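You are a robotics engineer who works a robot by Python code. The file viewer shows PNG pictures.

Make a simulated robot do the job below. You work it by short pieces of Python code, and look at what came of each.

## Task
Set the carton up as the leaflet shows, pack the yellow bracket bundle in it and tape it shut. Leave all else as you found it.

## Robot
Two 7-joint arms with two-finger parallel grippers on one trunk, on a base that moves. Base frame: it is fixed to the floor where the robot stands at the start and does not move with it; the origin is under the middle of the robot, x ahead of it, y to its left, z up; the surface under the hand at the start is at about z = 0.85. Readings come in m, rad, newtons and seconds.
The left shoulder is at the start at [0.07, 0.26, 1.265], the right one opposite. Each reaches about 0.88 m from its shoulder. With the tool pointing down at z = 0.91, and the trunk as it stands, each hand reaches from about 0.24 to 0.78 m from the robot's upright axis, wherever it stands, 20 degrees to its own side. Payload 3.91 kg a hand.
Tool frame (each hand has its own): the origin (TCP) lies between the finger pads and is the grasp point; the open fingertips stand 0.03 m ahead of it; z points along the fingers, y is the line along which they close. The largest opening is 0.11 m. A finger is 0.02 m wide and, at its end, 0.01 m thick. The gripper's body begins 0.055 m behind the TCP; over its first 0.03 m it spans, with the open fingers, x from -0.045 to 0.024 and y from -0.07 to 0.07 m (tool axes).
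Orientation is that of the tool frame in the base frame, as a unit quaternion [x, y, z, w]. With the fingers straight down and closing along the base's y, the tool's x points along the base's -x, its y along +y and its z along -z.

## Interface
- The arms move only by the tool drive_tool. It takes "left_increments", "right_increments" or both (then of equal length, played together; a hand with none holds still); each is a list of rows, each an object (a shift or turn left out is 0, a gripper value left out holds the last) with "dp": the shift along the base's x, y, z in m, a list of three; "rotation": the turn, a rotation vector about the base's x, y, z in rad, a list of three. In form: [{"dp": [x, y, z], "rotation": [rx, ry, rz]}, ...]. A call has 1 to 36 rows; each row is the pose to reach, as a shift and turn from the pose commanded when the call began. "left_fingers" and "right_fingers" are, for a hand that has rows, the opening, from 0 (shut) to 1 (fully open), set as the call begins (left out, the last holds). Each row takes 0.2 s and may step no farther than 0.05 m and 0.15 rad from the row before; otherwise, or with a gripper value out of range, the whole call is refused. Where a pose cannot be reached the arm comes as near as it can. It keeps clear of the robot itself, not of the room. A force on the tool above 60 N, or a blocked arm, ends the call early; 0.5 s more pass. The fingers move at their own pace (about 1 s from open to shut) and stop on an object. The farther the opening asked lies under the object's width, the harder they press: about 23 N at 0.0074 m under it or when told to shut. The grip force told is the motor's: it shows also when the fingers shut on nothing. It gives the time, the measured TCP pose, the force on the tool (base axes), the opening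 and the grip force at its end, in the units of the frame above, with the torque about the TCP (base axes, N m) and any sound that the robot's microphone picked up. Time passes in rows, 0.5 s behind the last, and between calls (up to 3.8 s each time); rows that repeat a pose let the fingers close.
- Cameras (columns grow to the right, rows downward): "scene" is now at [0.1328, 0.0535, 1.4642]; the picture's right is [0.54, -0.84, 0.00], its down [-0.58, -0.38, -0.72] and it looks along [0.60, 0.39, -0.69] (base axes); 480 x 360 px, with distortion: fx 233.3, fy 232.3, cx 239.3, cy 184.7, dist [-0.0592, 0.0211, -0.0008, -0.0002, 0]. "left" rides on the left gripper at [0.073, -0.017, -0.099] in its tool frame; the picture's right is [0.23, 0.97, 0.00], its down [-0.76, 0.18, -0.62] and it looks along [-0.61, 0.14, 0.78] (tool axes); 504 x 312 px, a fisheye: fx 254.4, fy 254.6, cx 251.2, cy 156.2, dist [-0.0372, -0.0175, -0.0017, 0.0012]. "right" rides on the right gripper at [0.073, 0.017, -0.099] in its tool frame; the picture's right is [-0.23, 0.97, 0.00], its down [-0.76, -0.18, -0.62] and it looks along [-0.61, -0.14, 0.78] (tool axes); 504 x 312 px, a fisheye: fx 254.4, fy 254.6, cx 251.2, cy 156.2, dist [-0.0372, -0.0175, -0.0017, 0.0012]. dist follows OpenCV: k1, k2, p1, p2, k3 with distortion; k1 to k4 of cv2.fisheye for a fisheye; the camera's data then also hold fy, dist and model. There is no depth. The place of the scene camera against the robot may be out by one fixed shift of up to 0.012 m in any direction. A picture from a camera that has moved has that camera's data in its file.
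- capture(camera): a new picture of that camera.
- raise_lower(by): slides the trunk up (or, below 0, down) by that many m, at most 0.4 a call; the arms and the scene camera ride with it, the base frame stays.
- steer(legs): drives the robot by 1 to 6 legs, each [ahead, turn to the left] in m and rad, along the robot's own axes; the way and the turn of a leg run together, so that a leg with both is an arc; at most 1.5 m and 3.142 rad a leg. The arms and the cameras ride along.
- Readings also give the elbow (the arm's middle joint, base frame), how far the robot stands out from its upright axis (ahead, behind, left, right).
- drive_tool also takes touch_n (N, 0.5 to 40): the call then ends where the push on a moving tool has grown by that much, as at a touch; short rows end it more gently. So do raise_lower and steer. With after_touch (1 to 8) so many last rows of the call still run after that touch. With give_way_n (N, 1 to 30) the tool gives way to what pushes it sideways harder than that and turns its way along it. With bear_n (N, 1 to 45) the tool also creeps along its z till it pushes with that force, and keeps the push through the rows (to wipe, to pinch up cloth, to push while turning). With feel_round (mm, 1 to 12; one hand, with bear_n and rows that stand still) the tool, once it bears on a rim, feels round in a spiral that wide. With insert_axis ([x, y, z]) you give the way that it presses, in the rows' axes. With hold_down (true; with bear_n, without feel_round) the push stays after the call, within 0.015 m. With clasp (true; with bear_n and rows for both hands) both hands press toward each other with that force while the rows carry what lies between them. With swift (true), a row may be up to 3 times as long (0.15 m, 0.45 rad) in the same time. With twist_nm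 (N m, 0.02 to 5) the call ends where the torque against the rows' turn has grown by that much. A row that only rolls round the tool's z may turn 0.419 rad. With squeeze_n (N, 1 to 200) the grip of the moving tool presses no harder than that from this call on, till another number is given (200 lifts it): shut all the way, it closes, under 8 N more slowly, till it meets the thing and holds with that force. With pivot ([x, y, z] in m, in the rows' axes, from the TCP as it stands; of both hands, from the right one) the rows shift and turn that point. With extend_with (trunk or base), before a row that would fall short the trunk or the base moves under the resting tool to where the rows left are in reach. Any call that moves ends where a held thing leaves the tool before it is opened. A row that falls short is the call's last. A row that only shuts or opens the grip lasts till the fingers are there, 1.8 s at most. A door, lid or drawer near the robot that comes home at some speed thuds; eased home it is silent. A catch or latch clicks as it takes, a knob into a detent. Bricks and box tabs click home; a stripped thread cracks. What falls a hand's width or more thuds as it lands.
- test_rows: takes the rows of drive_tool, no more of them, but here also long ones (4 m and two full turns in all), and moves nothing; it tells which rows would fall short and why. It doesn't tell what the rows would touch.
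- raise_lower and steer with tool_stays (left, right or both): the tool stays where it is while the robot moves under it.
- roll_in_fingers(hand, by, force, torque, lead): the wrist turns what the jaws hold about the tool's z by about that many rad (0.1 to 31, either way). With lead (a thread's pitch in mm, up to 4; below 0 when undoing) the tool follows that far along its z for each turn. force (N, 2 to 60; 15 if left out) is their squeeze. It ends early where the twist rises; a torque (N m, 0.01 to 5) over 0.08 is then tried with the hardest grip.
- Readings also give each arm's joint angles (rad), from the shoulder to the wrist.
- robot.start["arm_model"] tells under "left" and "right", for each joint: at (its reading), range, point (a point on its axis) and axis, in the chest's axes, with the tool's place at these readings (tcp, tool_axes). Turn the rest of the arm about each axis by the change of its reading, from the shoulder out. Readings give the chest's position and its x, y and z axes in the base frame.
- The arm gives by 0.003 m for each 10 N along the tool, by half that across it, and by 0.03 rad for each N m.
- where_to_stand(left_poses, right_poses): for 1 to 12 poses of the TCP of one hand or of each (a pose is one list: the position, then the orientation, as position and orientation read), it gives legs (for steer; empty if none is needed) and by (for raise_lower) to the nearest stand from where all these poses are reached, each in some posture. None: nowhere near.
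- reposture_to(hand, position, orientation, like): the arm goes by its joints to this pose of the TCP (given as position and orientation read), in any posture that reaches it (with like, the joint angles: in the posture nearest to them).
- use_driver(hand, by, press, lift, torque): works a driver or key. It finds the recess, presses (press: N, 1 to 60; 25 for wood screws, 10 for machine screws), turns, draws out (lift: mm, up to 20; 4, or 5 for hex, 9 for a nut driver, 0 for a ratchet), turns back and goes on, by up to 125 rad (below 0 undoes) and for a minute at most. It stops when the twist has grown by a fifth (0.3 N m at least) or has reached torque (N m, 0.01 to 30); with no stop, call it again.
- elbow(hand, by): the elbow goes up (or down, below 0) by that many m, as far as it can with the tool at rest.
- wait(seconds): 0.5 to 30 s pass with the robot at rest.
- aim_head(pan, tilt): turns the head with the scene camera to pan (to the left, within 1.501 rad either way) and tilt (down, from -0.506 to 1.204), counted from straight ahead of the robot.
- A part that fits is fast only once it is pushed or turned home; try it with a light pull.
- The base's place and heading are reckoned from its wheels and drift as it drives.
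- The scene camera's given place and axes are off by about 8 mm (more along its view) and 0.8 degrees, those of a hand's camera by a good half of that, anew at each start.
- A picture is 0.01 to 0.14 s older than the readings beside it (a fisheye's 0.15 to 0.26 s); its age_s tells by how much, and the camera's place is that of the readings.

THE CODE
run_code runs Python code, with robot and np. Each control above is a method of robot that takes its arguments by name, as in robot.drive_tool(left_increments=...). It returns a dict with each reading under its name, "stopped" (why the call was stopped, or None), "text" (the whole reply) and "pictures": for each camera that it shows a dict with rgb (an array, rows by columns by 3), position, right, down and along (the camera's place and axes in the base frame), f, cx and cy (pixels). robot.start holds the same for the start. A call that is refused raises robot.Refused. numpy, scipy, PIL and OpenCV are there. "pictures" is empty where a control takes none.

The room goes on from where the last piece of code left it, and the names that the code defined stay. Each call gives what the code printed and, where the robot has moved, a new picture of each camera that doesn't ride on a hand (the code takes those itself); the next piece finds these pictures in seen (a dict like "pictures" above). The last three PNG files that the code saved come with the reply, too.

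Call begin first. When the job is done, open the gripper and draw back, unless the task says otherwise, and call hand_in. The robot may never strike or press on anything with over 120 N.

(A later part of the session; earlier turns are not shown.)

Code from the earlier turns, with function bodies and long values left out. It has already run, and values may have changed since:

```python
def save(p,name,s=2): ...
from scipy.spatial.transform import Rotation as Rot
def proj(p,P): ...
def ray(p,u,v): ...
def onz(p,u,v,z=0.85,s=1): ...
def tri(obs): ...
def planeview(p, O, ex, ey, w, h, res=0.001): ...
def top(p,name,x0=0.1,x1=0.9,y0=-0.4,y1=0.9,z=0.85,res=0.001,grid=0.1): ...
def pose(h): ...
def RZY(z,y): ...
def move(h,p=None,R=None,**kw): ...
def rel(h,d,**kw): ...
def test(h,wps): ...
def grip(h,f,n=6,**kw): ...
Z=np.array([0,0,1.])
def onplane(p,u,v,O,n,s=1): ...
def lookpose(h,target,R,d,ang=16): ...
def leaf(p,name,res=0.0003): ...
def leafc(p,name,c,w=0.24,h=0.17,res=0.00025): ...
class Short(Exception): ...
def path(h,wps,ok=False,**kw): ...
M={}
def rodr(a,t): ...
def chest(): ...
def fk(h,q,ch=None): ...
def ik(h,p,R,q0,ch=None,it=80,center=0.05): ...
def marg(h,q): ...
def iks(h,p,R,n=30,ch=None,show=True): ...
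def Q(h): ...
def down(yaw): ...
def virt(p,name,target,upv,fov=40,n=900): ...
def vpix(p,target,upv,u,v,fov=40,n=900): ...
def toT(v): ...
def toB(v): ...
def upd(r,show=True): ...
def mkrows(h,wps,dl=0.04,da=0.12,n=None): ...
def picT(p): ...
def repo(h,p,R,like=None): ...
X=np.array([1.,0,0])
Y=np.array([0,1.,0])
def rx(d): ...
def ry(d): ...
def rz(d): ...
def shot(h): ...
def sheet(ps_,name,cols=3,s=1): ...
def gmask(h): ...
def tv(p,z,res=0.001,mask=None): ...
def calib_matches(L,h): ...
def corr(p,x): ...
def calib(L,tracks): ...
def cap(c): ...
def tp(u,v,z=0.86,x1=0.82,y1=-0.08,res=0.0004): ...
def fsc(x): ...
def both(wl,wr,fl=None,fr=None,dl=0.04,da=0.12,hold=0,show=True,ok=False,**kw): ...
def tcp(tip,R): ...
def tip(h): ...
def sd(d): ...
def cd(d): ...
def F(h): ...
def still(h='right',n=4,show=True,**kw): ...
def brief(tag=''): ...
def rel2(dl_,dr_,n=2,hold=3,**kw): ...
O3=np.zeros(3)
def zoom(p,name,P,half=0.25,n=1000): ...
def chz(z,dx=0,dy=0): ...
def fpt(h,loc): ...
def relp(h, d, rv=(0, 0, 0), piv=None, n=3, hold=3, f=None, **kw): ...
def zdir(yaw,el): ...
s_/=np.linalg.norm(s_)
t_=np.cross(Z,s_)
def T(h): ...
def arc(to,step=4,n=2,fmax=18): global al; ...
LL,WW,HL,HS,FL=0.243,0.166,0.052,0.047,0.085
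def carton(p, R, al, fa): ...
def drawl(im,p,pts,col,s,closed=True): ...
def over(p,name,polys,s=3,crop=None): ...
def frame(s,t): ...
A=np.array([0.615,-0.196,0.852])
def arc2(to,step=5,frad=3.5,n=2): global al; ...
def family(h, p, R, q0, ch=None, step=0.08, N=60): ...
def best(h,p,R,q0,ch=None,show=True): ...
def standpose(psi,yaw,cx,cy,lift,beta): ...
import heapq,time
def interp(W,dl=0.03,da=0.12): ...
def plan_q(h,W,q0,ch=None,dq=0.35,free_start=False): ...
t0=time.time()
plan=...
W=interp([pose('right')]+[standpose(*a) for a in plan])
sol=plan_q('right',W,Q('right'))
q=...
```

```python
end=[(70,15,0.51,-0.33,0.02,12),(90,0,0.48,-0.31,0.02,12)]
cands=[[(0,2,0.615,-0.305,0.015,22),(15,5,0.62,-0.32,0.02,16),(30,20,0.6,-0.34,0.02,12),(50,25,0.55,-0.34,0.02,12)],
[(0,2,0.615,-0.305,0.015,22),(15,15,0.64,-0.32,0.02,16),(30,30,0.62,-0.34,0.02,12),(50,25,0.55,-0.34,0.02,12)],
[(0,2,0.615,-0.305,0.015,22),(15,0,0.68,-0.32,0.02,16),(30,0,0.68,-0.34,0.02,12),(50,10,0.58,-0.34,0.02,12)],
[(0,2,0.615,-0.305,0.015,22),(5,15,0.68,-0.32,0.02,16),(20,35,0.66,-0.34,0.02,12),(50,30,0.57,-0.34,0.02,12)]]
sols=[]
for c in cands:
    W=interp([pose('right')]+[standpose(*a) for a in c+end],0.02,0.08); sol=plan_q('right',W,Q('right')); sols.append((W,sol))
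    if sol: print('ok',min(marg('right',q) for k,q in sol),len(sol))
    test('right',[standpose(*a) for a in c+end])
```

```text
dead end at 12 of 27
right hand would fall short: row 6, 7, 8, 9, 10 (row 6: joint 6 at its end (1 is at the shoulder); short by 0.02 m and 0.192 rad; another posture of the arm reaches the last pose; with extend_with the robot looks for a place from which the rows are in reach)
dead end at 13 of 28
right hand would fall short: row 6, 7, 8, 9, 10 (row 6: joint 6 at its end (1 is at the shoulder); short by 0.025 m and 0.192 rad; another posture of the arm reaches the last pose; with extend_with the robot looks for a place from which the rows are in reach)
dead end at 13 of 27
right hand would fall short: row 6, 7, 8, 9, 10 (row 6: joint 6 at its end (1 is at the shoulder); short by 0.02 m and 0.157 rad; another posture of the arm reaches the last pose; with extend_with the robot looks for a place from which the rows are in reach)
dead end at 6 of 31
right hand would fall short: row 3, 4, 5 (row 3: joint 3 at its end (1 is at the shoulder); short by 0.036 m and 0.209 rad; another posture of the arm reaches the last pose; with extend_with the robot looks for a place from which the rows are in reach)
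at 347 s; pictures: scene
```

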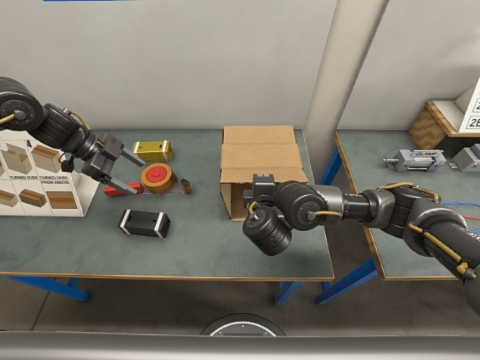

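```python
arc2(93,frad=1); rel2(O3,[0,0,0.001]); brief()
zt=pose('right')[1].apply([0,0,1])
relp('right',[0,0,-0.005],f=0.75,n=3,hold=4); brief()
relp('right',-0.06*zt+[0,-0.01,-0.02],n=4); brief()
a1=cap('right'); save(a1,'b.png')
move('right',[0.44,-0.5,1.08],show=False)
ps=cap('scene')
over(ps,'a.png',carton(A,frame(s_,t_),90,[0,0,-10,0,0,0,0,0]),5,(190,100,400,280)); print(Q('right'))
```

```text
93 rad 3.1 tan 0.2 [-0.19 -0.48  0.17] L [0.5011 0.0336 1.0534] [-0.4  0.3  0.1] R [ 0.5127 -0.303   1.0476] [-0.3  0.3  3.1] d=0.3369
 L [0.5012 0.0334 1.0533] [-0.7 -0.   0.1] R [ 0.513  -0.303   1.0479] [0.2 0.5 1.9] d=0.3367
 L [0.5014 0.0333 1.0532] [-0.  -0.3  0.5] R [ 0.5131 -0.3047  1.0421] [-0.8  0.   1. ] d=0.3384
 L [0.5012 0.0333 1.0533] [0.1 0.4 0.9] R [ 0.4587 -0.3154  1.049 ] [-0.4 -0.9 -0.2] d=0.3513
[ 1.009  0.827 -1.613  2.487 -0.958 -1.742  0.988]
at 355 s; pictures: scene, b.png, a.png
```

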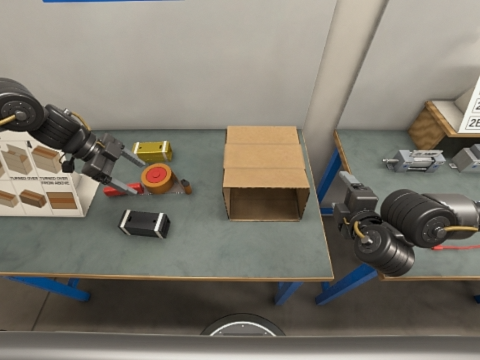

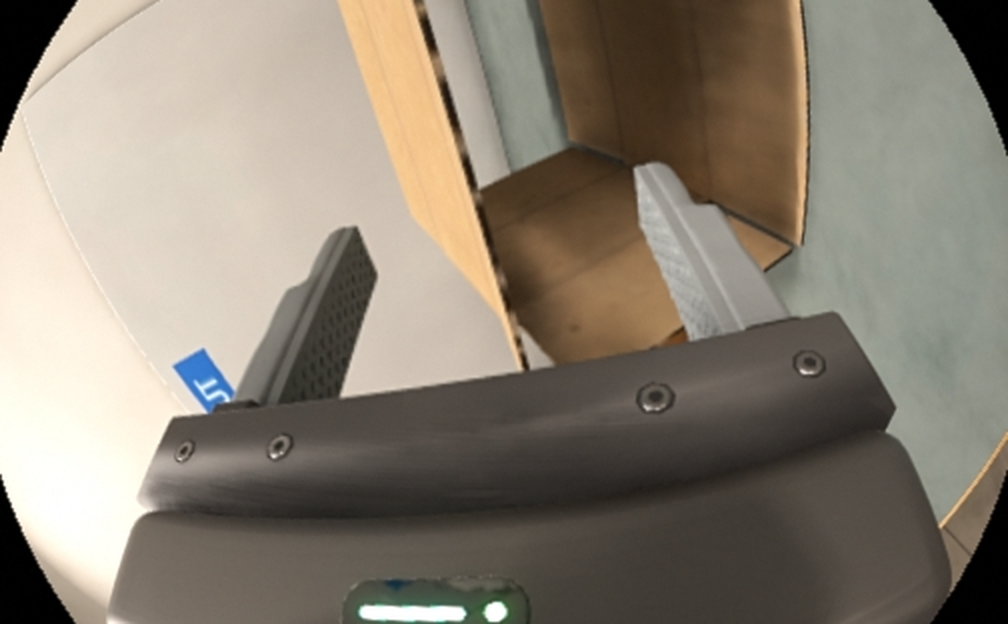

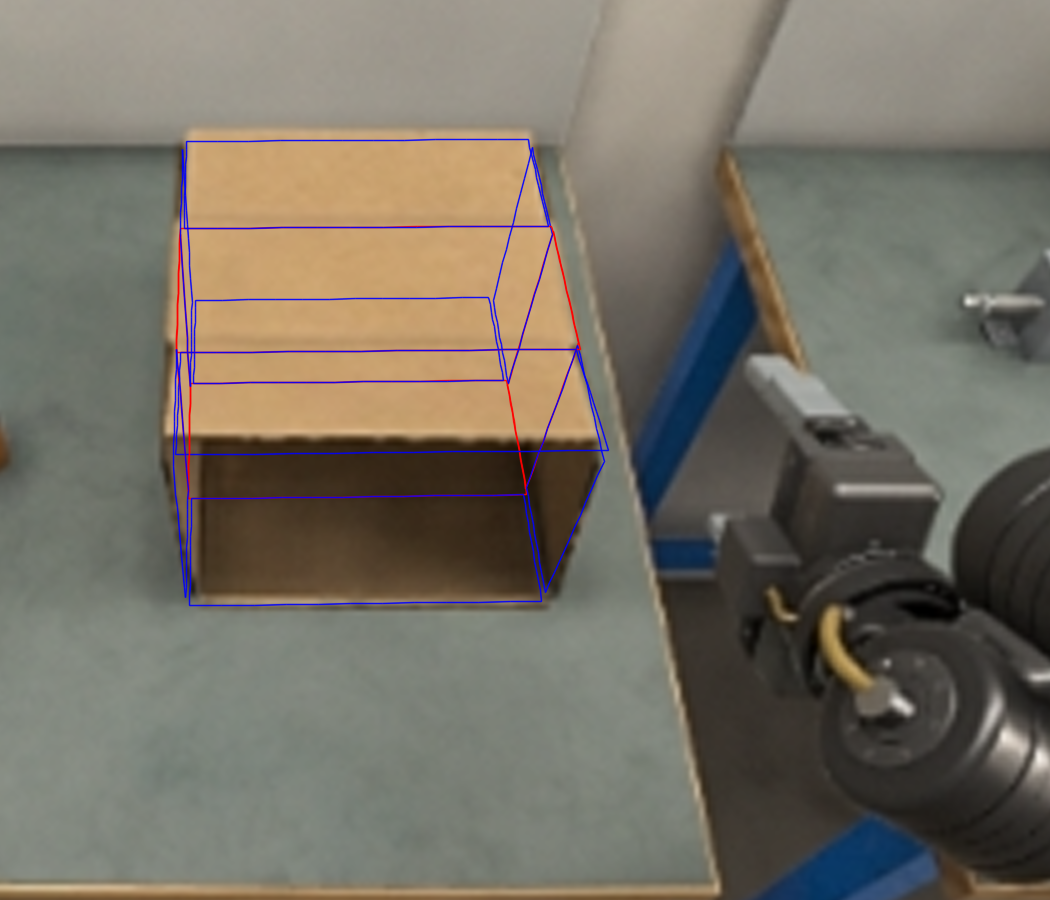

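```python
def standpose(psi,yaw,cx,cy,lift,beta,gam=40,depth=0.03):
    Rp=rz(yaw)*ry(psi); c=np.array([cx,cy,0.85+lift+0.137*sd(psi)+0.086*cd(psi)])
    hp=c+Rp.apply([-0.052,0,0.084]); Rf=rz(yaw)*ry(psi+beta); R=Rf*rz(gam)*RZY(X,-Z)
    return tcp(hp-(0.085-depth)*Rf.apply(X),R),R
for gam in(35,45):
    c=[(0,2,0.618,-0.318,0,14),(0,2,0.618,-0.318,0.02,14),(30,2,0.6,-0.318,0.02,14),(60,0,0.55,-0.31,0.02,16),(90,0,0.5,-0.31,0.02,18)]
    W=interp([standpose(*a,gam=gam) for a in c],0.03,0.12)
    for o in iks('right',*W[0],n=20):
        sol=plan_q('right',W,o[0],free_start=True)
        if sol: print(gam,'ok',min(marg('right',q) for k,q in sol),len(sol),np.round(sol[0][1],2),np.round(sol[-1][1],2))
```

```text
[ 0.05  0.41 -0.58  2.07 -0.12 -0.47 -1.02] marg 0.45 elbow [ 0.11 -0.66  1.02]
no connection; got to 3 of 17
[ 0.11  0.48 -0.54  2.   -0.33 -0.29 -0.86] marg 0.52 elbow [ 0.14 -0.68  1.04]
45 ok 0.3822752107355236 17 [ 1.03  0.7  -2.1   1.98  0.78 -0.35 -0.51] [ 1.54  0.37 -1.7   1.11 -0.96  0.75  1.09]
at 355 s; pictures: none, as the robot has not moved
```

```python
for k,q in sol: print(k,np.round(q,2),'%.2f'%marg('right',q),np.round(fk('right',q)[2][3],2))
p,R=W[0]; pre=p-0.09*R.apply([0,0,1])
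qp,e,pts=ik('right',pre,R,sol[0][1],center=0); print(pre,qp,e,pts[3])
repo('right',pre,R,like=qp)
test('right',[(p,R)]+[standpose(*a,gam=45) for a in c[1:]])
pr=cap('right')
CM=lambda b: carton(A,frame(s_,t_),91,[0,0,-b,0,0,0,0,0])
WW=0.169
over(pr,'a.png',CM(14),2)
```

```text
0 [ 1.03  0.7  -2.1   1.98  0.78 -0.35 -0.51] 0.47 [ 0.33 -0.74  1.2 ]
1 [ 1.07  0.71 -2.1   2.04  0.76 -0.38 -0.51] 0.47 [ 0.33 -0.75  1.22]
2 [ 1.16  0.75 -2.05  2.09  0.58 -0.46 -0.33] 0.42 [ 0.34 -0.76  1.24]
3 [ 1.24  0.77 -1.98  2.12  0.36 -0.51 -0.1 ] 0.39 [ 0.34 -0.76  1.27]
4 [ 1.33  0.79 -1.91  2.13  0.13 -0.51  0.15] 0.38 [ 0.35 -0.77  1.3 ]
5 [ 1.41  0.79 -1.84  2.12 -0.1  -0.46  0.39] 0.39 [ 0.36 -0.77  1.32]
6 [ 1.49  0.77 -1.77  2.09 -0.29 -0.38  0.6 ] 0.42 [ 0.36 -0.76  1.34]
7 [ 1.5   0.75 -1.7   2.04 -0.43 -0.29  0.75] 0.47 [ 0.37 -0.75  1.35]
8 [ 1.55  0.72 -1.7   1.98 -0.5  -0.19  0.88] 0.53 [ 0.38 -0.75  1.36]
9 [ 1.59  0.69 -1.7   1.92 -0.57 -0.07  0.98] 0.60 [ 0.38 -0.74  1.38]
10 [ 1.58  0.66 -1.63  1.84 -0.68  0.04  1.05] 0.68 [ 0.39 -0.73  1.38]
11 [ 1.57  0.62 -1.55  1.75 -0.78  0.14  1.1 ] 0.68 [ 0.4  -0.71  1.37]
12 [ 1.56  0.59 -1.56  1.65 -0.81  0.25  1.11] 0.65 [ 0.4  -0.7   1.37]
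13 [ 1.55  0.54 -1.58  1.54 -0.85  0.36  1.12] 0.62 [ 0.41 -0.69  1.37]
14 [ 1.54  0.49 -1.6   1.41 -0.88  0.48  1.12] 0.58 [ 0.42 -0.67  1.36]
15 [ 1.54  0.44 -1.64  1.27 -0.92  0.61  1.11] 0.54 [ 0.43 -0.65  1.36]
16 [ 1.54  0.37 -1.7   1.11 -0.96  0.75  1.09] 0.50 [ 0.43 -0.62  1.36]
[ 0.4334 -0.4094  1.0538] [ 0.998   0.9106 -2.1763  2.181   0.8476 -0.2459 -0.6578] 1.154457271089896e-09 [ 0.2743 -0.8032  1.2223]
t=357.5 stop=None
 l p=[0.5011 0.0484 1.0786] F=[-0.3  0.6  0.6] T=[0.   0.01 0.01] op=0.0878 gf=0.1
 r p=[ 0.4332 -0.4098  1.0534] F=[-0.5 -0.6 -0.8] T=[-0.02 -0.    0.04] op=0.0820 gf=0.0
[ 0.963  0.922 -2.122  2.176  0.812 -0.239 -0.661]
every row is in reach
at 358 s; pictures: scene, a.png
```

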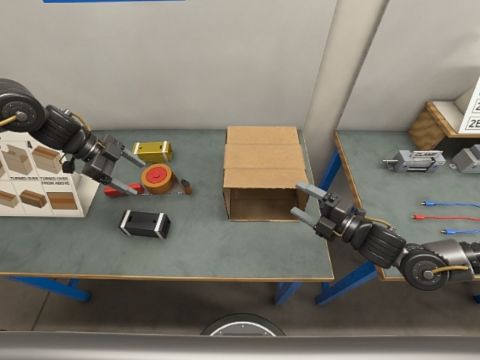

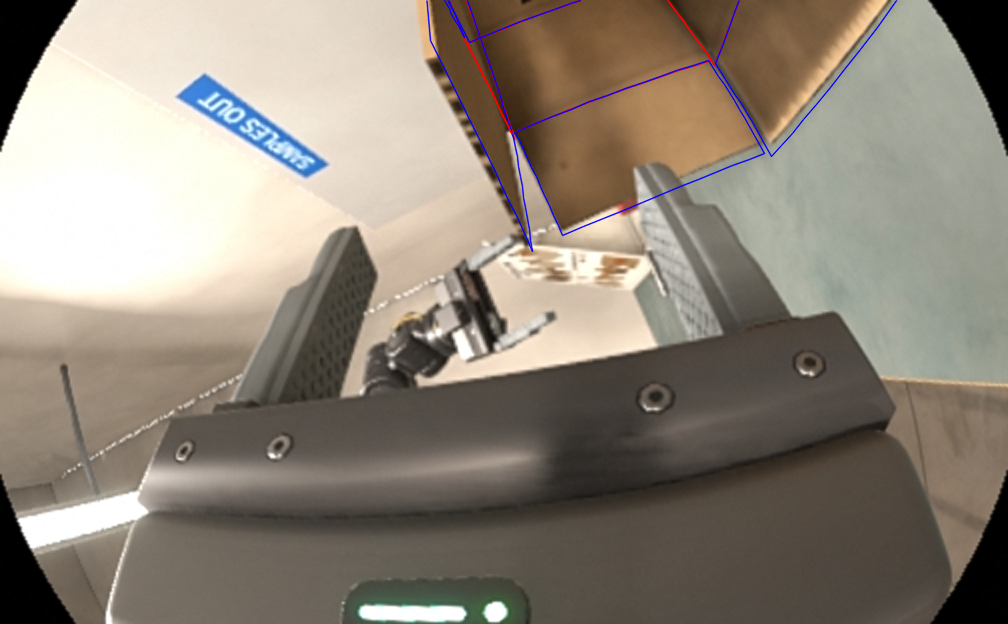

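```python
def standpose(psi,yaw,cx,cy,lift,beta,gam=45,depth=0.028,off=-0.022):
    Rp=rz(yaw)*ry(psi); c=np.array([cx,cy,0.85+lift+0.137*sd(psi)+0.086*cd(psi)])
    hp=c+Rp.apply([-0.052,off,0.086]); Rf=rz(yaw)*ry(psi+beta); R=Rf*rz(gam)*RZY(X,-Z)
    return tcp(hp-(0.085-depth)*Rf.apply(X),R),R
p,R=standpose(0,2,0.620,-0.318,0,14)
path('right',[(p-0.06*R.apply([0,0,1]),R)],f=0.4,show=False)
move('right',p,R,dl=0.008,hold=2)
a1=cap('right')
grip('right',0,n=6)
a2=cap('right'); sheet([a1,a2],'a.png',2,1.5)
```

```text
t=360.5 stop=None
 l p=[0.5006 0.0489 1.0794] F=[ 0.4  0.6 -0.5] T=[ 0.01 -0.02  0.01] op=0.0878 gf=0.1
 r p=[ 0.4961 -0.3649  1.0417] F=[-0.2 -0.2  0.1] T=[-0.01  0.02  0.  ] op=0.0442 gf=0.1
t=362.5 stop=None
 l p=[0.5003 0.049  1.0796] F=[ 0.8 -0.1 -0.2] T=[ 0.03 -0.01  0.  ] op=0.0878 gf=0.1
 r p=[ 0.4956 -0.3655  1.0417] F=[ 0.2 -0.1  3.2] T=[ 0.04 -0.27 -0.01] op=0.0031 gf=23.3
at 363 s; pictures: scene, a.png
```

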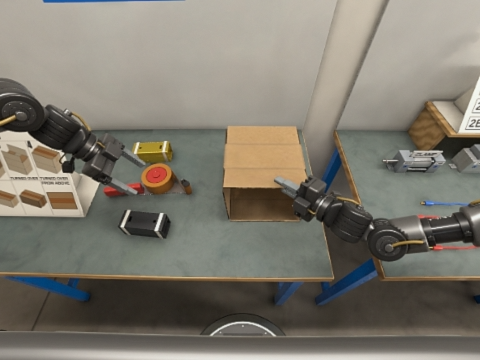

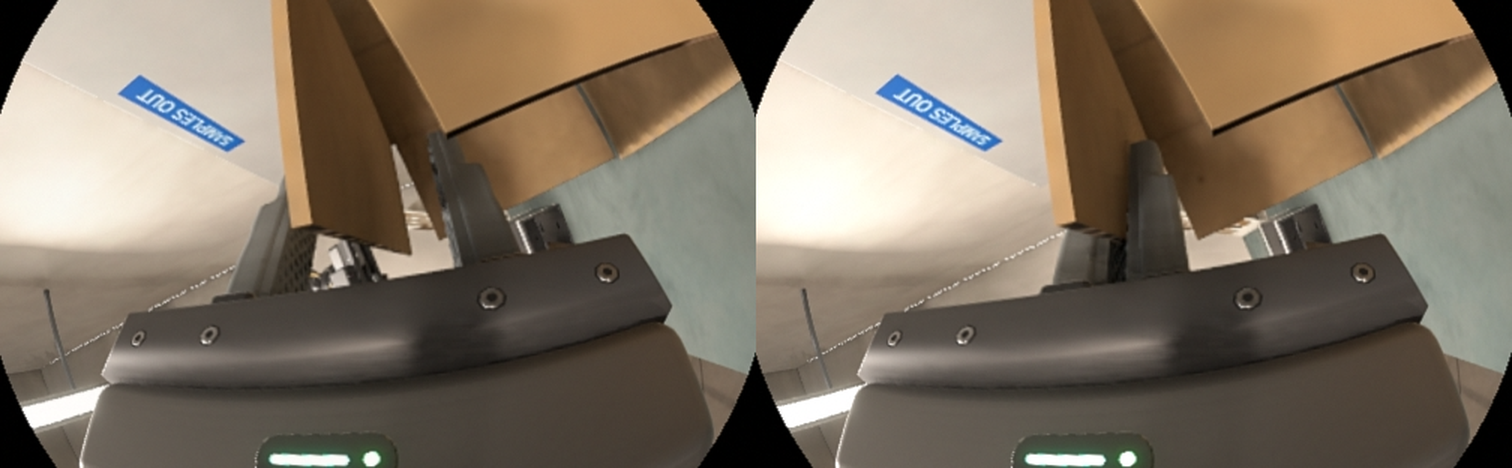

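```python
c=[(0,2,0.62,-0.318,0.025,14),(30,2,0.6,-0.318,0.025,15),(60,0,0.55,-0.31,0.025,17),(90,0,0.5,-0.30,0.025,19)]
path('right',[standpose(*a) for a in c[:2]],dl=0.015,da=0.06)
a1=cap('scene')
path('right',[standpose(*a) for a in c[2:]],dl=0.015,da=0.06,hold=3)
ps=cap('scene'); print(Q('right'))
def upright(cx,cy,yaw=0,al=90,fa=[0]*8,z0=0.85):
    # tube standing, t pointing down, '-' flaps on top; at yaw 0 wall AD faces the robot
    R=rz(yaw)*frame(-Y,-Z); s,t,n=R.as_matrix().T
    return carton(np.array([cx,cy,z0+0.137])-LL/2*s-WW/2*(s*cd(al)+n*sd(al)),R,al,fa)
over(ps,'a.png',upright(0.5,-0.3,0,90,[0,0,-19,0,0,0,0,0],0.875),4,(170,80,400,300))
```

```text
t=365.4 stop=None
 l p=[0.5014 0.0481 1.0784] F=[-0.1  0.1 -0.3] T=[ 0.02 -0.01  0.02] op=0.0878 gf=0.1
 r p=[ 0.5424 -0.3633  1.1727] F=[ 0.1 -0.2 -1.7] T=[-0.06  0.09  0.03] op=0.0031 gf=23.2
t=370.4 stop=None
 l p=[0.5017 0.0482 1.0782] F=[ 0.4  0.2 -0.7] T=[-0.   -0.01  0.03] op=0.0878 gf=0.2
 r p=[ 0.6137 -0.3429  1.1373] F=[ 0.5 -0.4 -1.7] T=[-0.08 -0.12 -0.01] op=0.0032 gf=22.7
[ 1.667  0.37  -2.032  1.171 -0.564  0.908  1.36 ]
at 370 s; pictures: scene, a.png
```

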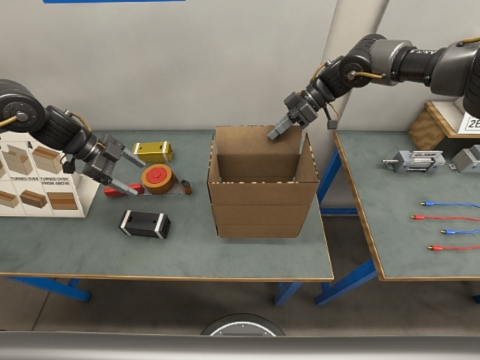

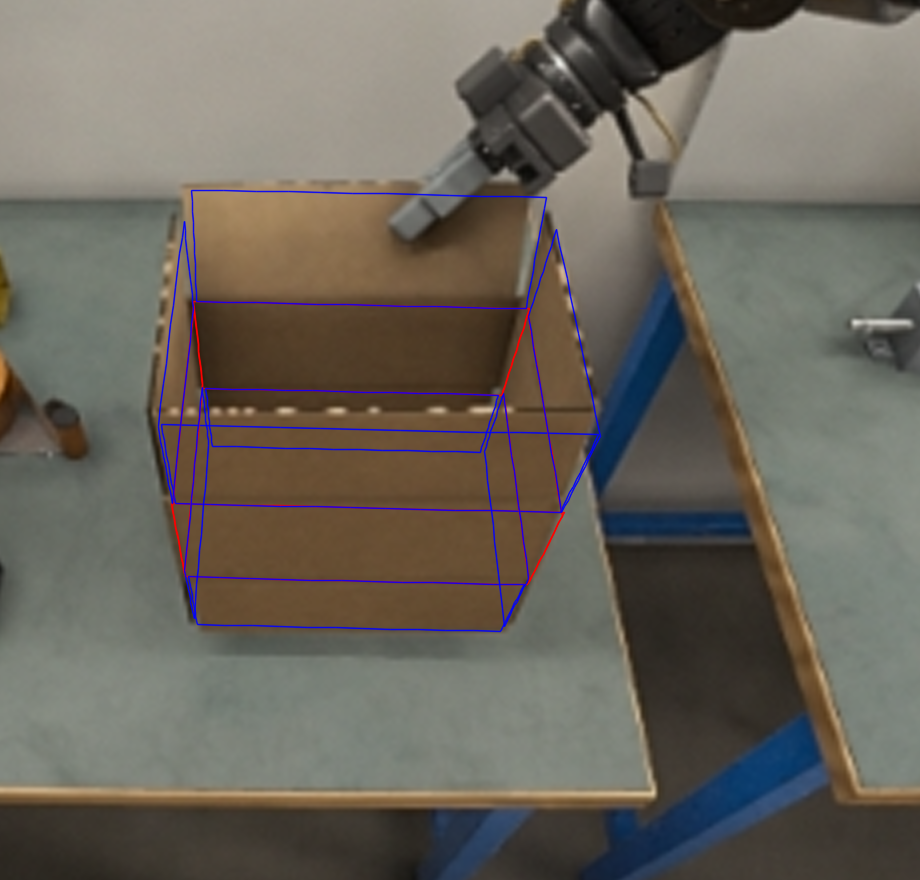

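```python
rel('right',[0,0.015,-0.012],dl=0.01,show=False)
for i in range(10):
    rel2(O3,[0,0,-0.003],n=1); brief(T('right'))
    if F('right')[2]>0.8: break
relp('right',[0,0,0],f=0.35,n=1,hold=5); brief()
zt=pose('right')[1].apply([0,0,1])
relp('right',-0.07*zt+[0,0,0.02],n=5); brief()
move('right',[0.55,-0.5,1.22],show=False)
ps=cap('scene')
over(ps,'a.png',upright(0.5,-0.285,1,90,[0,0,-14,0,0,0,0,0]),4,(170,80,400,300))
```

```text
[-0.03 -0.16  0.  ] L [0.501  0.0327 1.0549] [ 0.3  0.1 -0.2] R [ 0.6053 -0.3065  1.1033] [ 0.3  0.1 -1.4] d=0.3581
[-0.06 -0.17  0.03] L [0.501  0.0328 1.055 ] [-0.4  0.4  0. ] R [ 0.6044 -0.3073  1.1   ] [ 0.4 -0.2 -1.3] d=0.3583
[-0.07 -0.13 -0.05] L [0.501  0.0328 1.0549] [ 0.1 -0.3  0.1] R [ 0.6068 -0.3069  1.0964] [-0.3 -0.4 -0.8] d=0.3582
[-0.04 -0.15  0.  ] L [0.501  0.0328 1.0549] [ 0.  -0.2 -0.7] R [ 0.605  -0.3068  1.0934] [-0.3 -0.6 -1.9] d=0.3572
[-0.03 -0.11  0.02] L [0.501  0.0328 1.0549] [-0.6  0.5 -1.1] R [ 0.6053 -0.3076  1.0911] [ 0.7 -0.6 -1.3] d=0.3578
[ 0.15 -0.11 -0.01] L [0.5008 0.0325 1.055 ] [-0.2 -0.1  0.3] R [ 0.6067 -0.3066  1.09  ] [-0.1 -0.5  2. ] d=0.3570
 L [0.501  0.0329 1.0549] [-0.2  0.3  0.4] R [ 0.6069 -0.3061  1.0887] [ 0.4 -0.7  0.9] d=0.3568
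 L [0.501  0.0328 1.0549] [ 0.5 -0.   0.8] R [ 0.6222 -0.3563  1.1544] [-0.5 -0.3 -0.1] d=0.4195
at 382 s; pictures: scene, a.png
```

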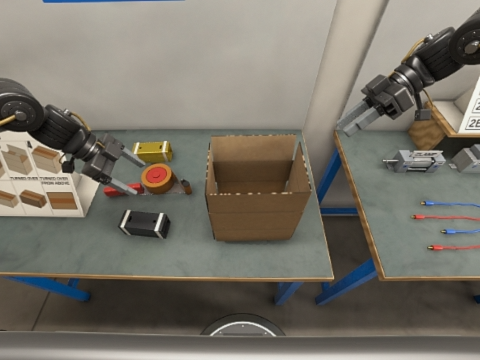

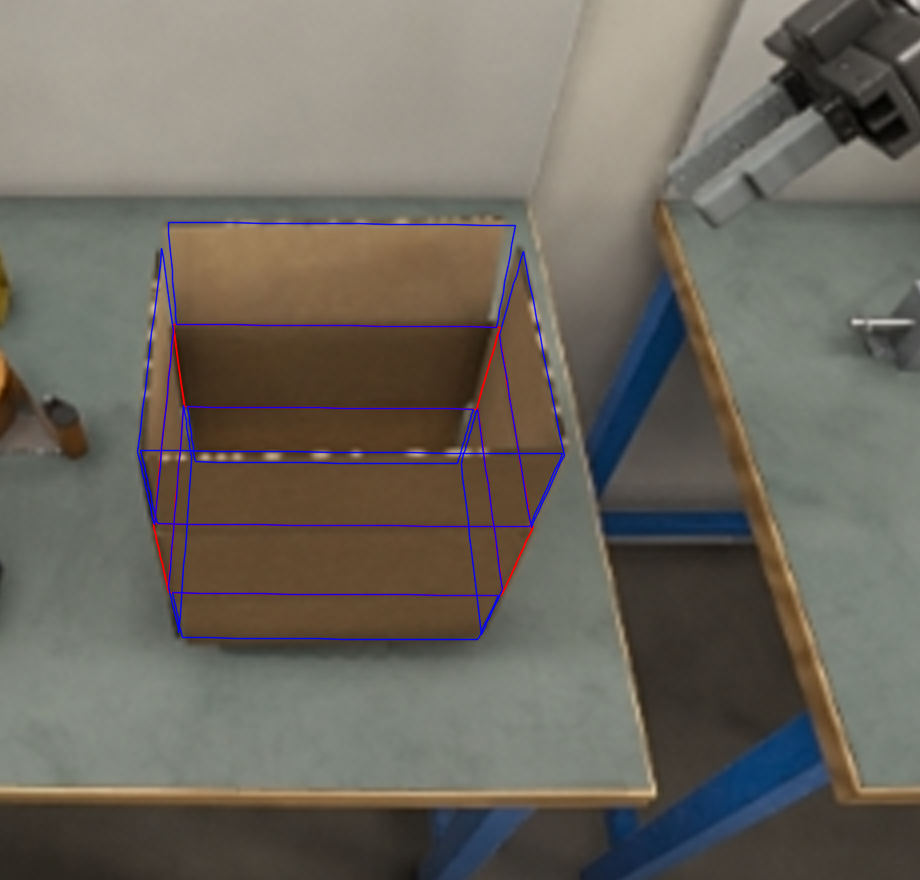

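```python
RLs=RZY([0,-sd(28),-cd(28)],X); RRs=RZY([0,sd(28),-cd(28)],-X)
print(RLs.as_matrix()[:,0],RRs.as_matrix()[:,0])
bx,by=0.5,-0.285
both([([0.5,0.0,1.2],RLs),([bx,by+0.09,1.22],RLs)],[([0.52,-0.55,1.22],None),([bx,by-0.09,1.22],RRs)],fl=0.5,fr=0.5,dry=True)
for h,p,R in(('left',[bx,by+0.15,1.12],RLs),('right',[bx,by-0.15,1.12],RRs),('left',[bx,by+0.08,1.03],RLs)): print(h,Q(h)); best(h,np.array(p),R,Q(h))
```

```text
[ 0.      0.8829 -0.4695] [ 0.     -0.8829 -0.4695]
every row is in reach
left [ 1.574  0.998 -1.819  1.751 -0.923  0.353  0.84 ]
  best [ 1.73  0.6  -1.89  1.89 -0.83  0.18  1.32] m 0.62 elb z 1.42 range 1.52..1.30
right [ 1.946  0.754 -2.159  1.506 -0.675  1.005  1.258]
  best [ 1.74  0.74 -1.9   1.92 -0.86  0.21  1.24] m 0.59 elb z 1.41 range 1.51..1.30
left [ 1.574  0.998 -1.819  1.751 -0.923  0.353  0.84 ]
  best [ 1.52  0.41 -1.89  1.74 -0.77  0.03  1.29] m 0.67 elb z 1.34 range 1.44..1.21
at 382 s; pictures: scene
```

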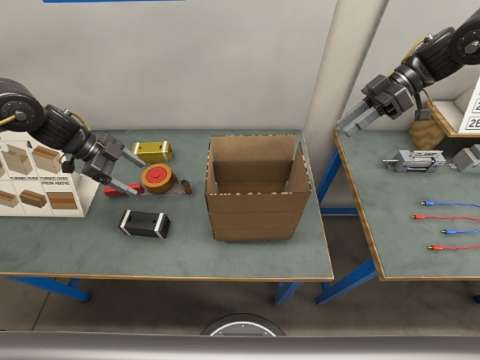

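```python
RLs=RZY([0,-sd(28),-cd(28)],-X); RRs=RZY([0,sd(28),-cd(28)],X)
ql=best('left',np.array([bx,by+0.05,1.28]),RLs,[1.8,0.6,-1.9,1.9,-0.8,0.2,-1.8])
qr=best('right',np.array([bx,by-0.2,1.22]),RRs,[1.8,0.6,-1.9,1.9,-0.8,0.2,-1.8])
move('left',[0.5,0.0,1.22],show=False)
repo('right',[bx,by-0.25,1.22],RRs,like=qr)
repo('left',[bx,by+0.03,1.28],RLs,like=ql)
still('left',show=False)
pl=cap('left'); over(pl,'a.png',upright(0.5,-0.285,1,90,[0,0,-14,0,0,0,0,0]),3)
top(pl,'b.png',0.36,0.66,-0.46,-0.1,z=1.122,res=0.0004,grid=0.05)
```

```text
best [ 2.09  0.35 -1.9   1.82 -0.77  0.45 -1.47] m 0.66 elb z 1.55 range 1.64..1.43
  best [ 2.03  0.83 -1.99  1.94 -0.92  0.46 -1.89] m 0.55 elb z 1.48 range 1.56..1.39
t=387.6 stop=None
 l p=[0.4995 0.001  1.2195] F=[-0.6 -0.2 -0.3] T=[0.03 0.01 0.04] op=0.0878 gf=0.2
 r p=[ 0.5004 -0.5351  1.221 ] F=[-0.6  0.3 -1. ] T=[-0.   -0.01 -0.02] op=0.0385 gf=0.0
[ 2.044  0.927 -1.993  1.897 -0.998  0.511 -2.035]
t=390.7 stop=None
 l p=[ 0.4983 -0.2555  1.2794] F=[-0.7  0.1  0.7] T=[-0.03 -0.02  0.  ] op=0.0878 gf=0.0
 r p=[ 0.5002 -0.5351  1.2212] F=[0.2 1.2 0.8] T=[-0.01  0.01 -0.03] op=0.0385 gf=0.0
[ 2.061  0.312 -1.845  1.784 -0.817  0.44  -1.47 ]
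at 392 s; pictures: scene, a.png, b.png
```

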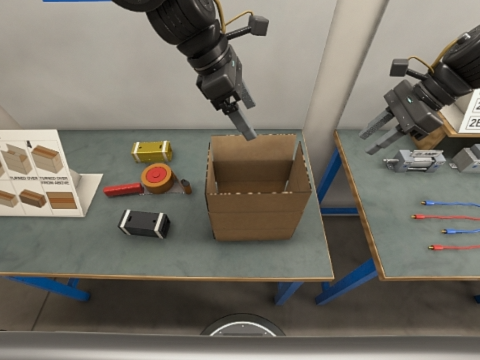

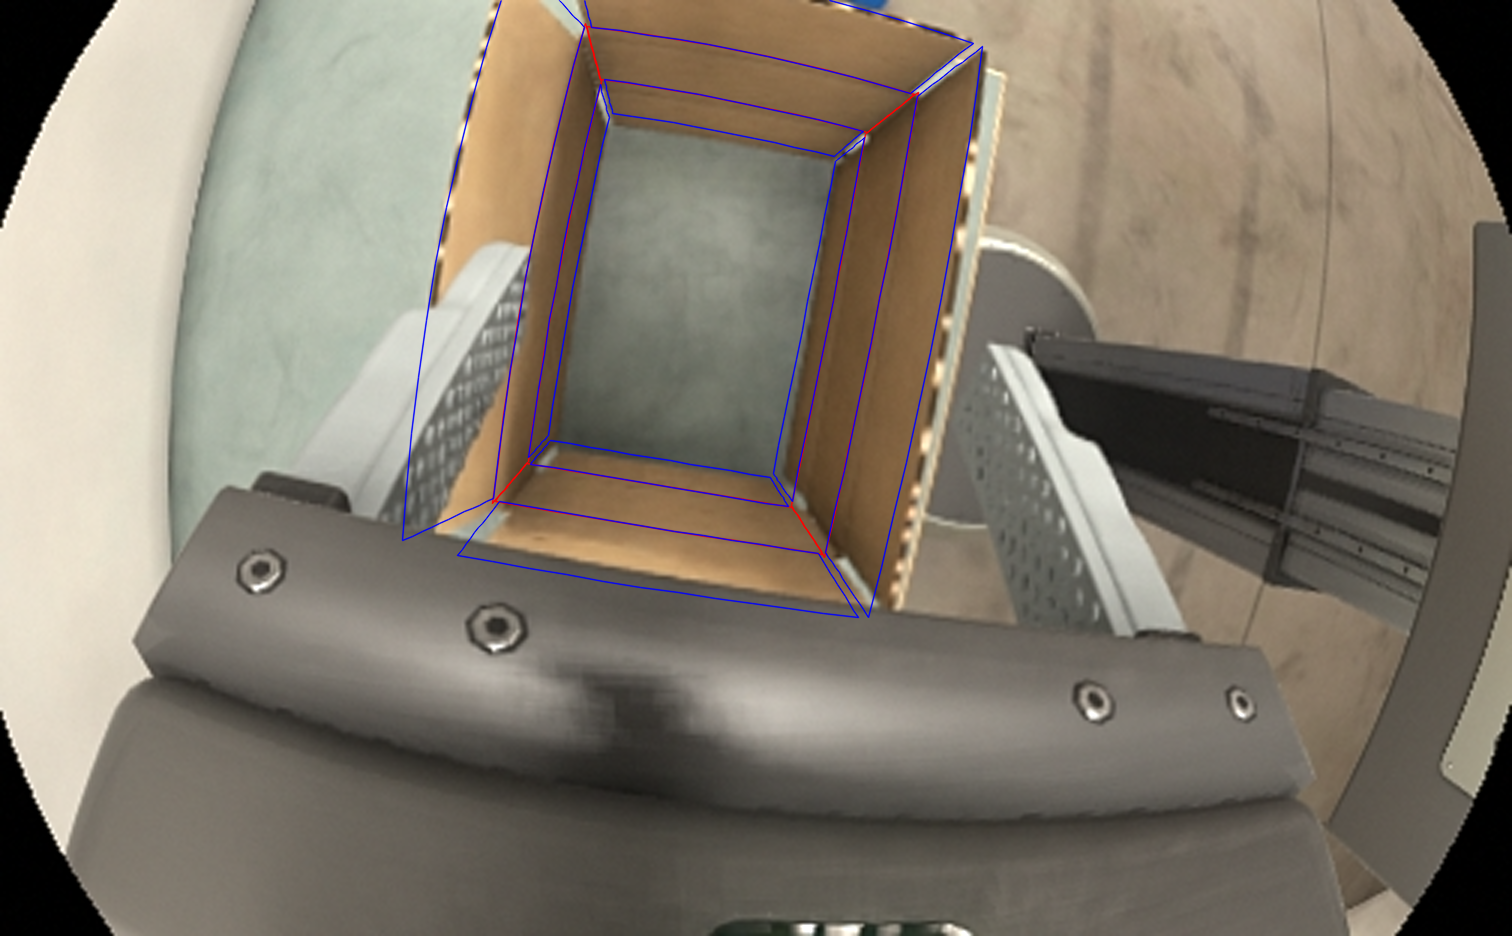

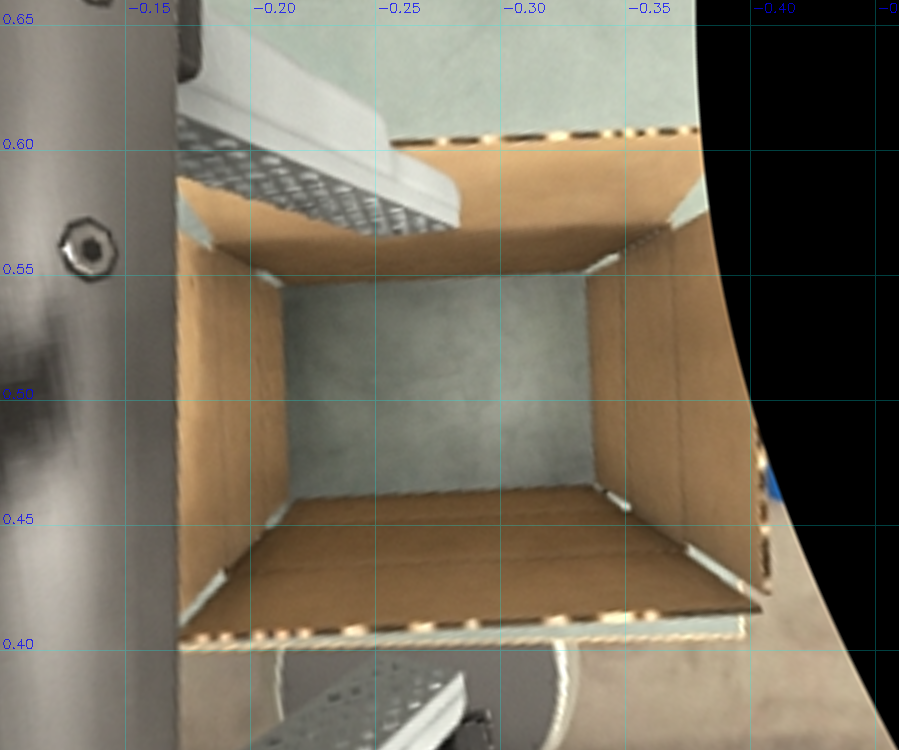

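```python
bc=np.array([0.496,-0.283,0]); byaw=2.5
def flap_tip(c,out,half,zh,phi,r,off):
    # out: outward unit vector of the wall; returns the tip centre for a flap folded by phi
    d=Z*cd(phi)-out*sd(phi); n=out*cd(phi)+Z*sd(phi)
    return np.array([c[0],c[1],zh])+out*half+r*d+off*n
eL=rz(byaw).apply(Y); RLf=rz(byaw)*RLs; RRf=rz(byaw)*RRs
def sf(phi,r,off=0.010,half=0.1215,zh=1.034):
    return (tcp(flap_tip(bc,eL,half,zh,phi,r,off),RLf),RLf),(tcp(flap_tip(bc,-eL,half,zh,phi,r,off),RRf),RRf)
def goboth(L,**kw): return both([a for a,b in L],[b for a,b in L],**kw)
a,b=sf(0,0.07,0.035)
goboth([((a[0]+[0,0,0.1],a[1]),(b[0]+[0,0,0.1],b[1])),(a,b)],fl=0.3,fr=0.3,show=False)
for ph in(0,15,30,50):
    goboth([sf(ph,0.07-ph*0.00007)],dl=0.007,hold=3,show=False); brief(str(ph))
sheet([cap('left'),cap('right')],'a.png',2,1.5)
```

```text
0 L [ 0.4897 -0.1537  1.1062] [ 0.3 -0.3 -0.1] R [ 0.501  -0.414   1.1053] [-0.1 -0.4  0.2] d=0.2606
15 L [ 0.4921 -0.1682  1.1009] [0.4 3.  0.2] R [ 0.5027 -0.3962  1.1035] [ 0.3 -2.8  0.8] d=0.2283
30 L [ 0.4913 -0.1857  1.0996] [-0.3  4.1  0.6] R [ 0.4997 -0.3807  1.0969] [-0.3 -3.7 -0.2] d=0.1952
50 L [ 0.493  -0.2059  1.083 ] [0.1 3.8 0.6] R [ 0.4986 -0.3598  1.0831] [ 0.4 -3.7  1.2] d=0.1539
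at 399 s; pictures: scene, a.png
```

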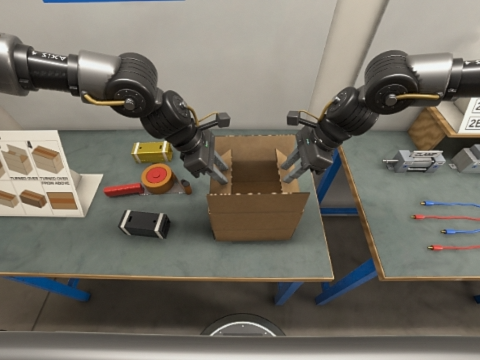

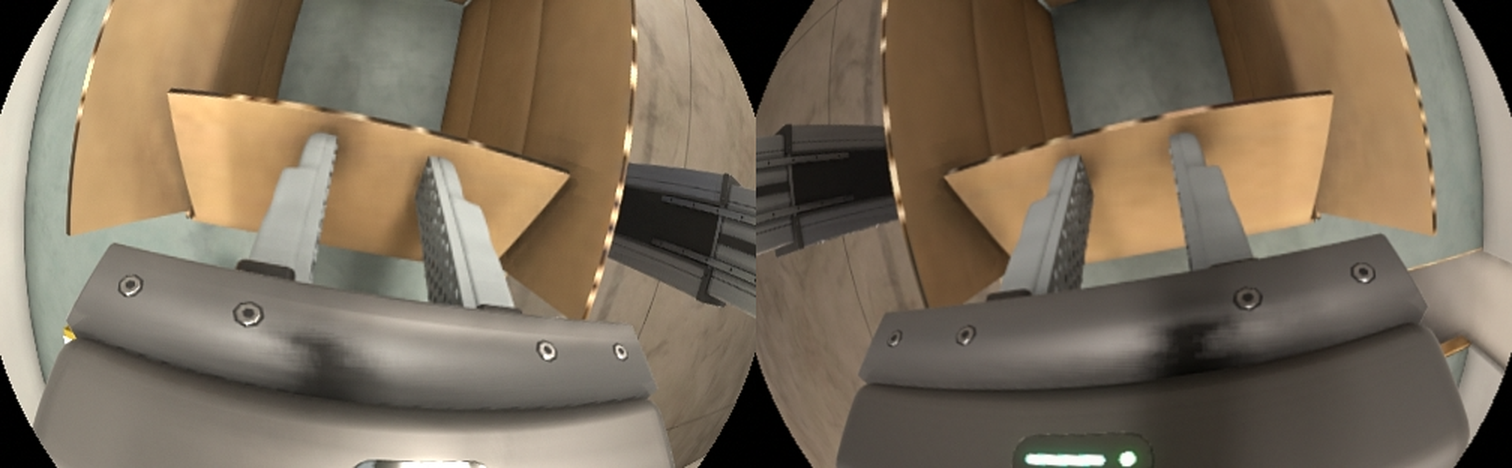

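```python
for ph in(70,90,102,112):
    goboth([sf(ph,0.066,0.002+0.009*abs(sd(ph-62)))],dl=0.007,hold=3,show=False); brief(str(ph))
a1,a2=cap('left'),cap('right')
still('left',n=10,show=False)
goboth([sf(95,0.066,0.008),sf(75,0.066,0.015)],dl=0.007,hold=3,show=False); brief()
a3,a4=cap('left'),cap('right')
sheet([a1,a2,a3,a4],'a.png',2,1.5)
```

```text
70 L [ 0.4931 -0.2239  1.0618] [0.3 4.  2.8] R [ 0.4993 -0.3431  1.0623] [-0.3 -2.7  2.8] d=0.1194
90 L [ 0.4925 -0.227   1.0397] [-0.6  0.7  3.4] R [ 0.4981 -0.3378  1.0397] [-0.  -2.   4.5] d=0.1110
102 L [ 0.4941 -0.2297  1.0283] [-0.8  1.1  3.6] R [ 0.4992 -0.3382  1.0281] [ 0.2 -1.2  2.9] d=0.1087
112 L [ 0.4933 -0.2264  1.0173] [-0.4 -1.   3.7] R [ 0.4983 -0.3394  1.0176] [0.6 0.8 3.6] d=0.1132
 L [ 0.4938 -0.2201  1.0648] [-0.5  1.   0.4] R [ 0.4984 -0.3455  1.0658] [-1.1  0.3 -0.4] d=0.1255
at 409 s; pictures: scene, a.png
```

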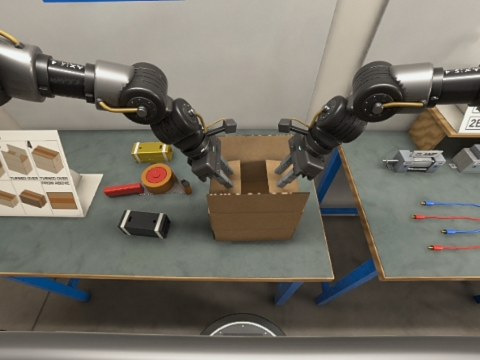

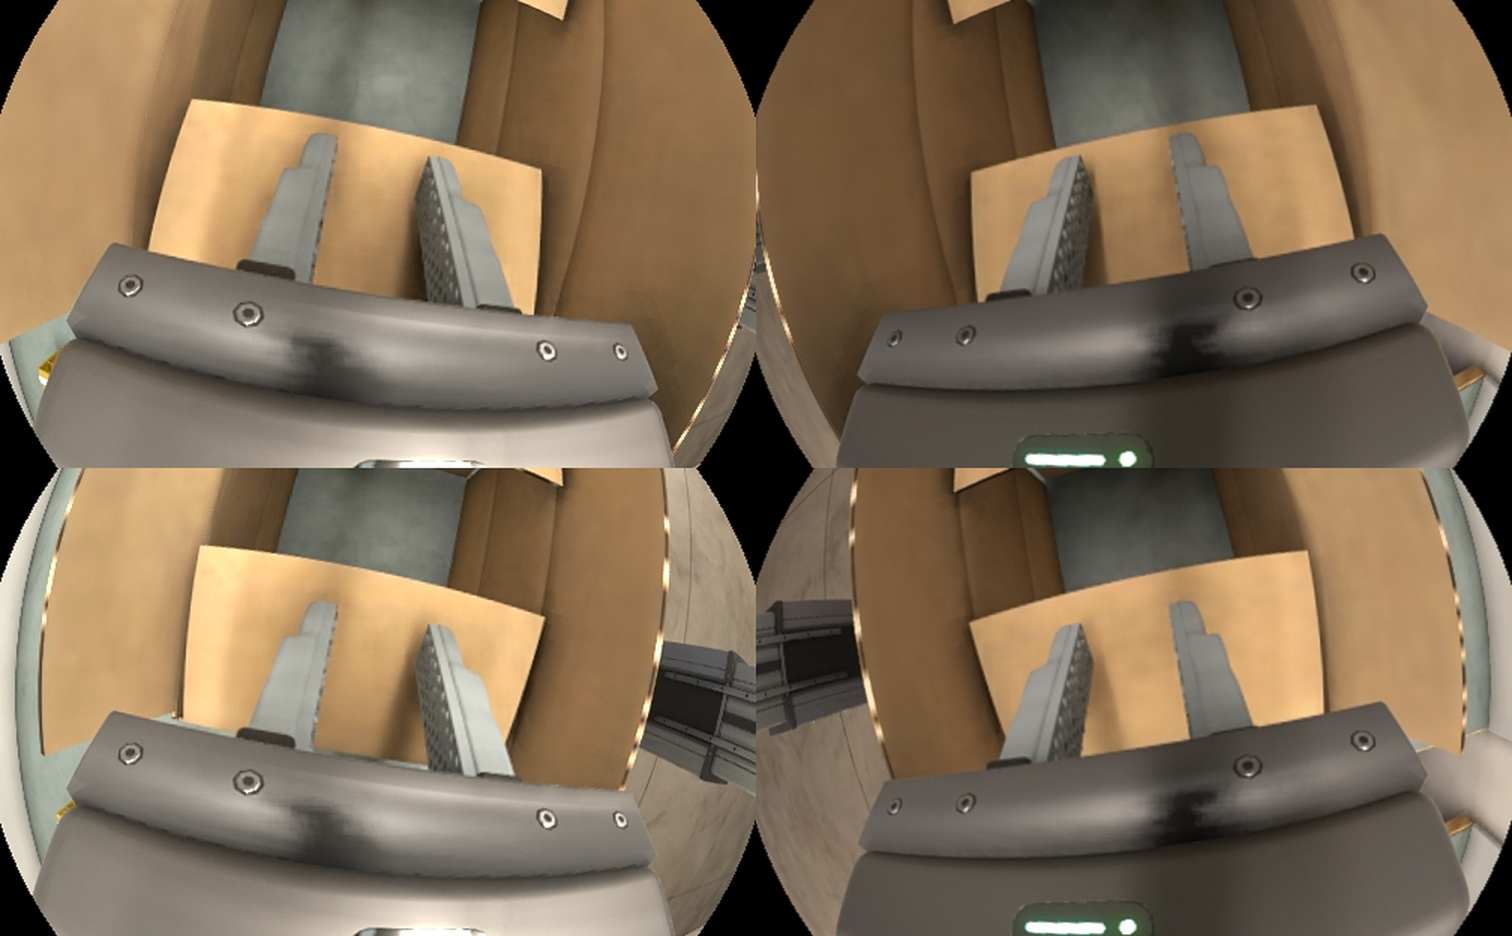

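```python
rel2([0,0,0.06],[0,0,0.06],n=3,hold=4)
a3,a4=cap('left'),cap('right')
Mo=upright(bc[0],bc[1],byaw,90,[0,85,-14,85,0,0,0,0])
over(a3,'a.png',Mo,2); over(a4,'b.png',Mo,2)
```

```text
at 411 s; pictures: scene, a.png, b.png
```

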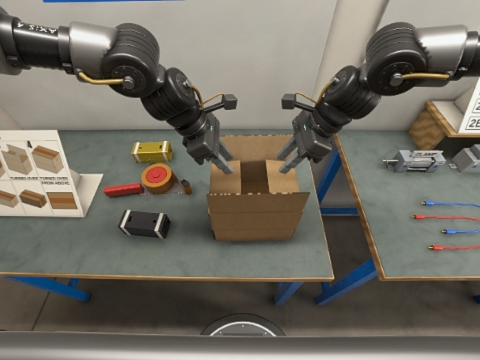

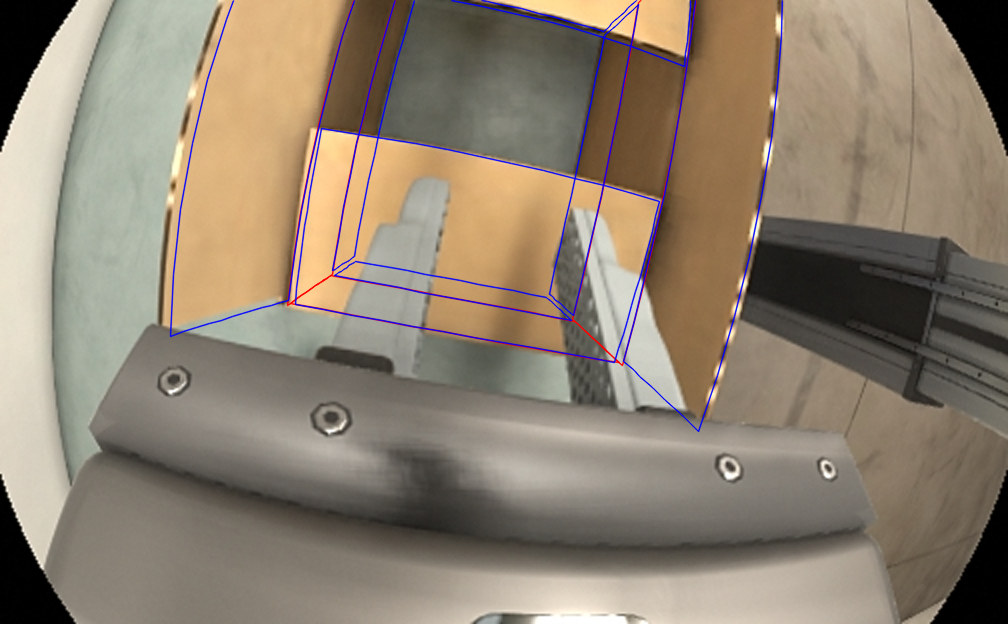

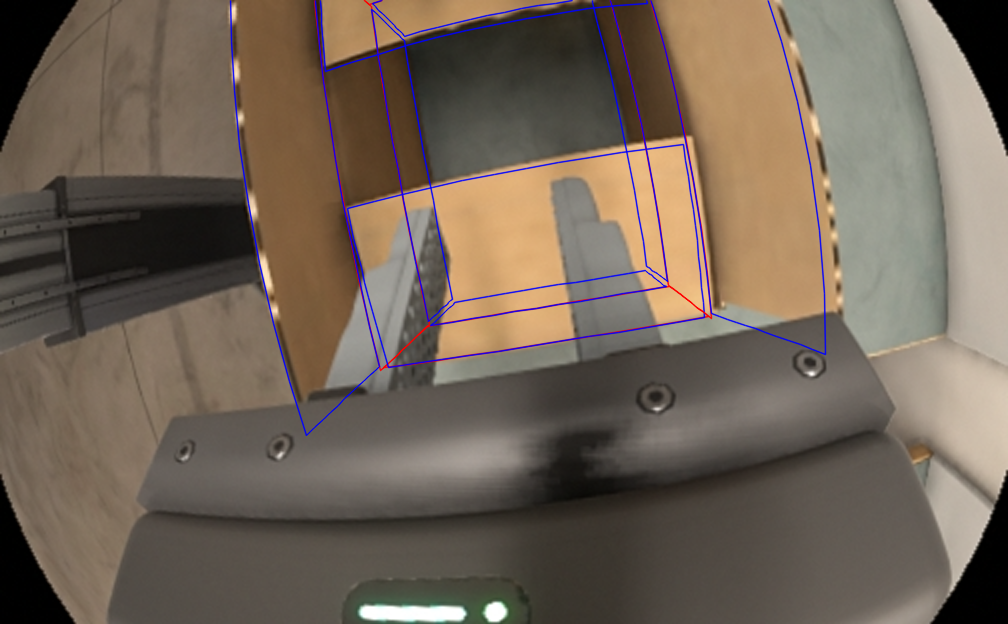

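```python
print(tri([(a3,662,198,2),(a4,326,65,2)])); print(tri([(a3,685,57,2),(a4,346,206,2)]))
```

```text
(array([ 0.417 , -0.2504,  1.0516]), [0.0009, 0.0009])
(array([ 0.4205, -0.3233,  1.0524]), [0.0002, 0.0002])
at 411 s; pictures: none, as the robot has not moved
```

```python
goboth([sf(75,0.066,0.012),sf(90,0.066,0.006),sf(105,0.066,0.008),sf(119,0.066,0.0095)],dl=0.007,hold=8,show=False); brief()
goboth([sf(100,0.066,0.008),sf(80,0.066,0.015)],dl=0.007,show=False)
rel2([0,0,0.065],[0,0,0.065],n=3,hold=4)
a3,a4=cap('left'),cap('right')
sheet([a3,a4],'a.png',1,2)
```

```text
L [ 0.4929 -0.2236  1.0118] [ 1.  -0.8  2.1] R [ 0.4983 -0.3422  1.0112] [-0.5  1.3  2. ] d=0.1187
at 420 s; pictures: scene, a.png
```

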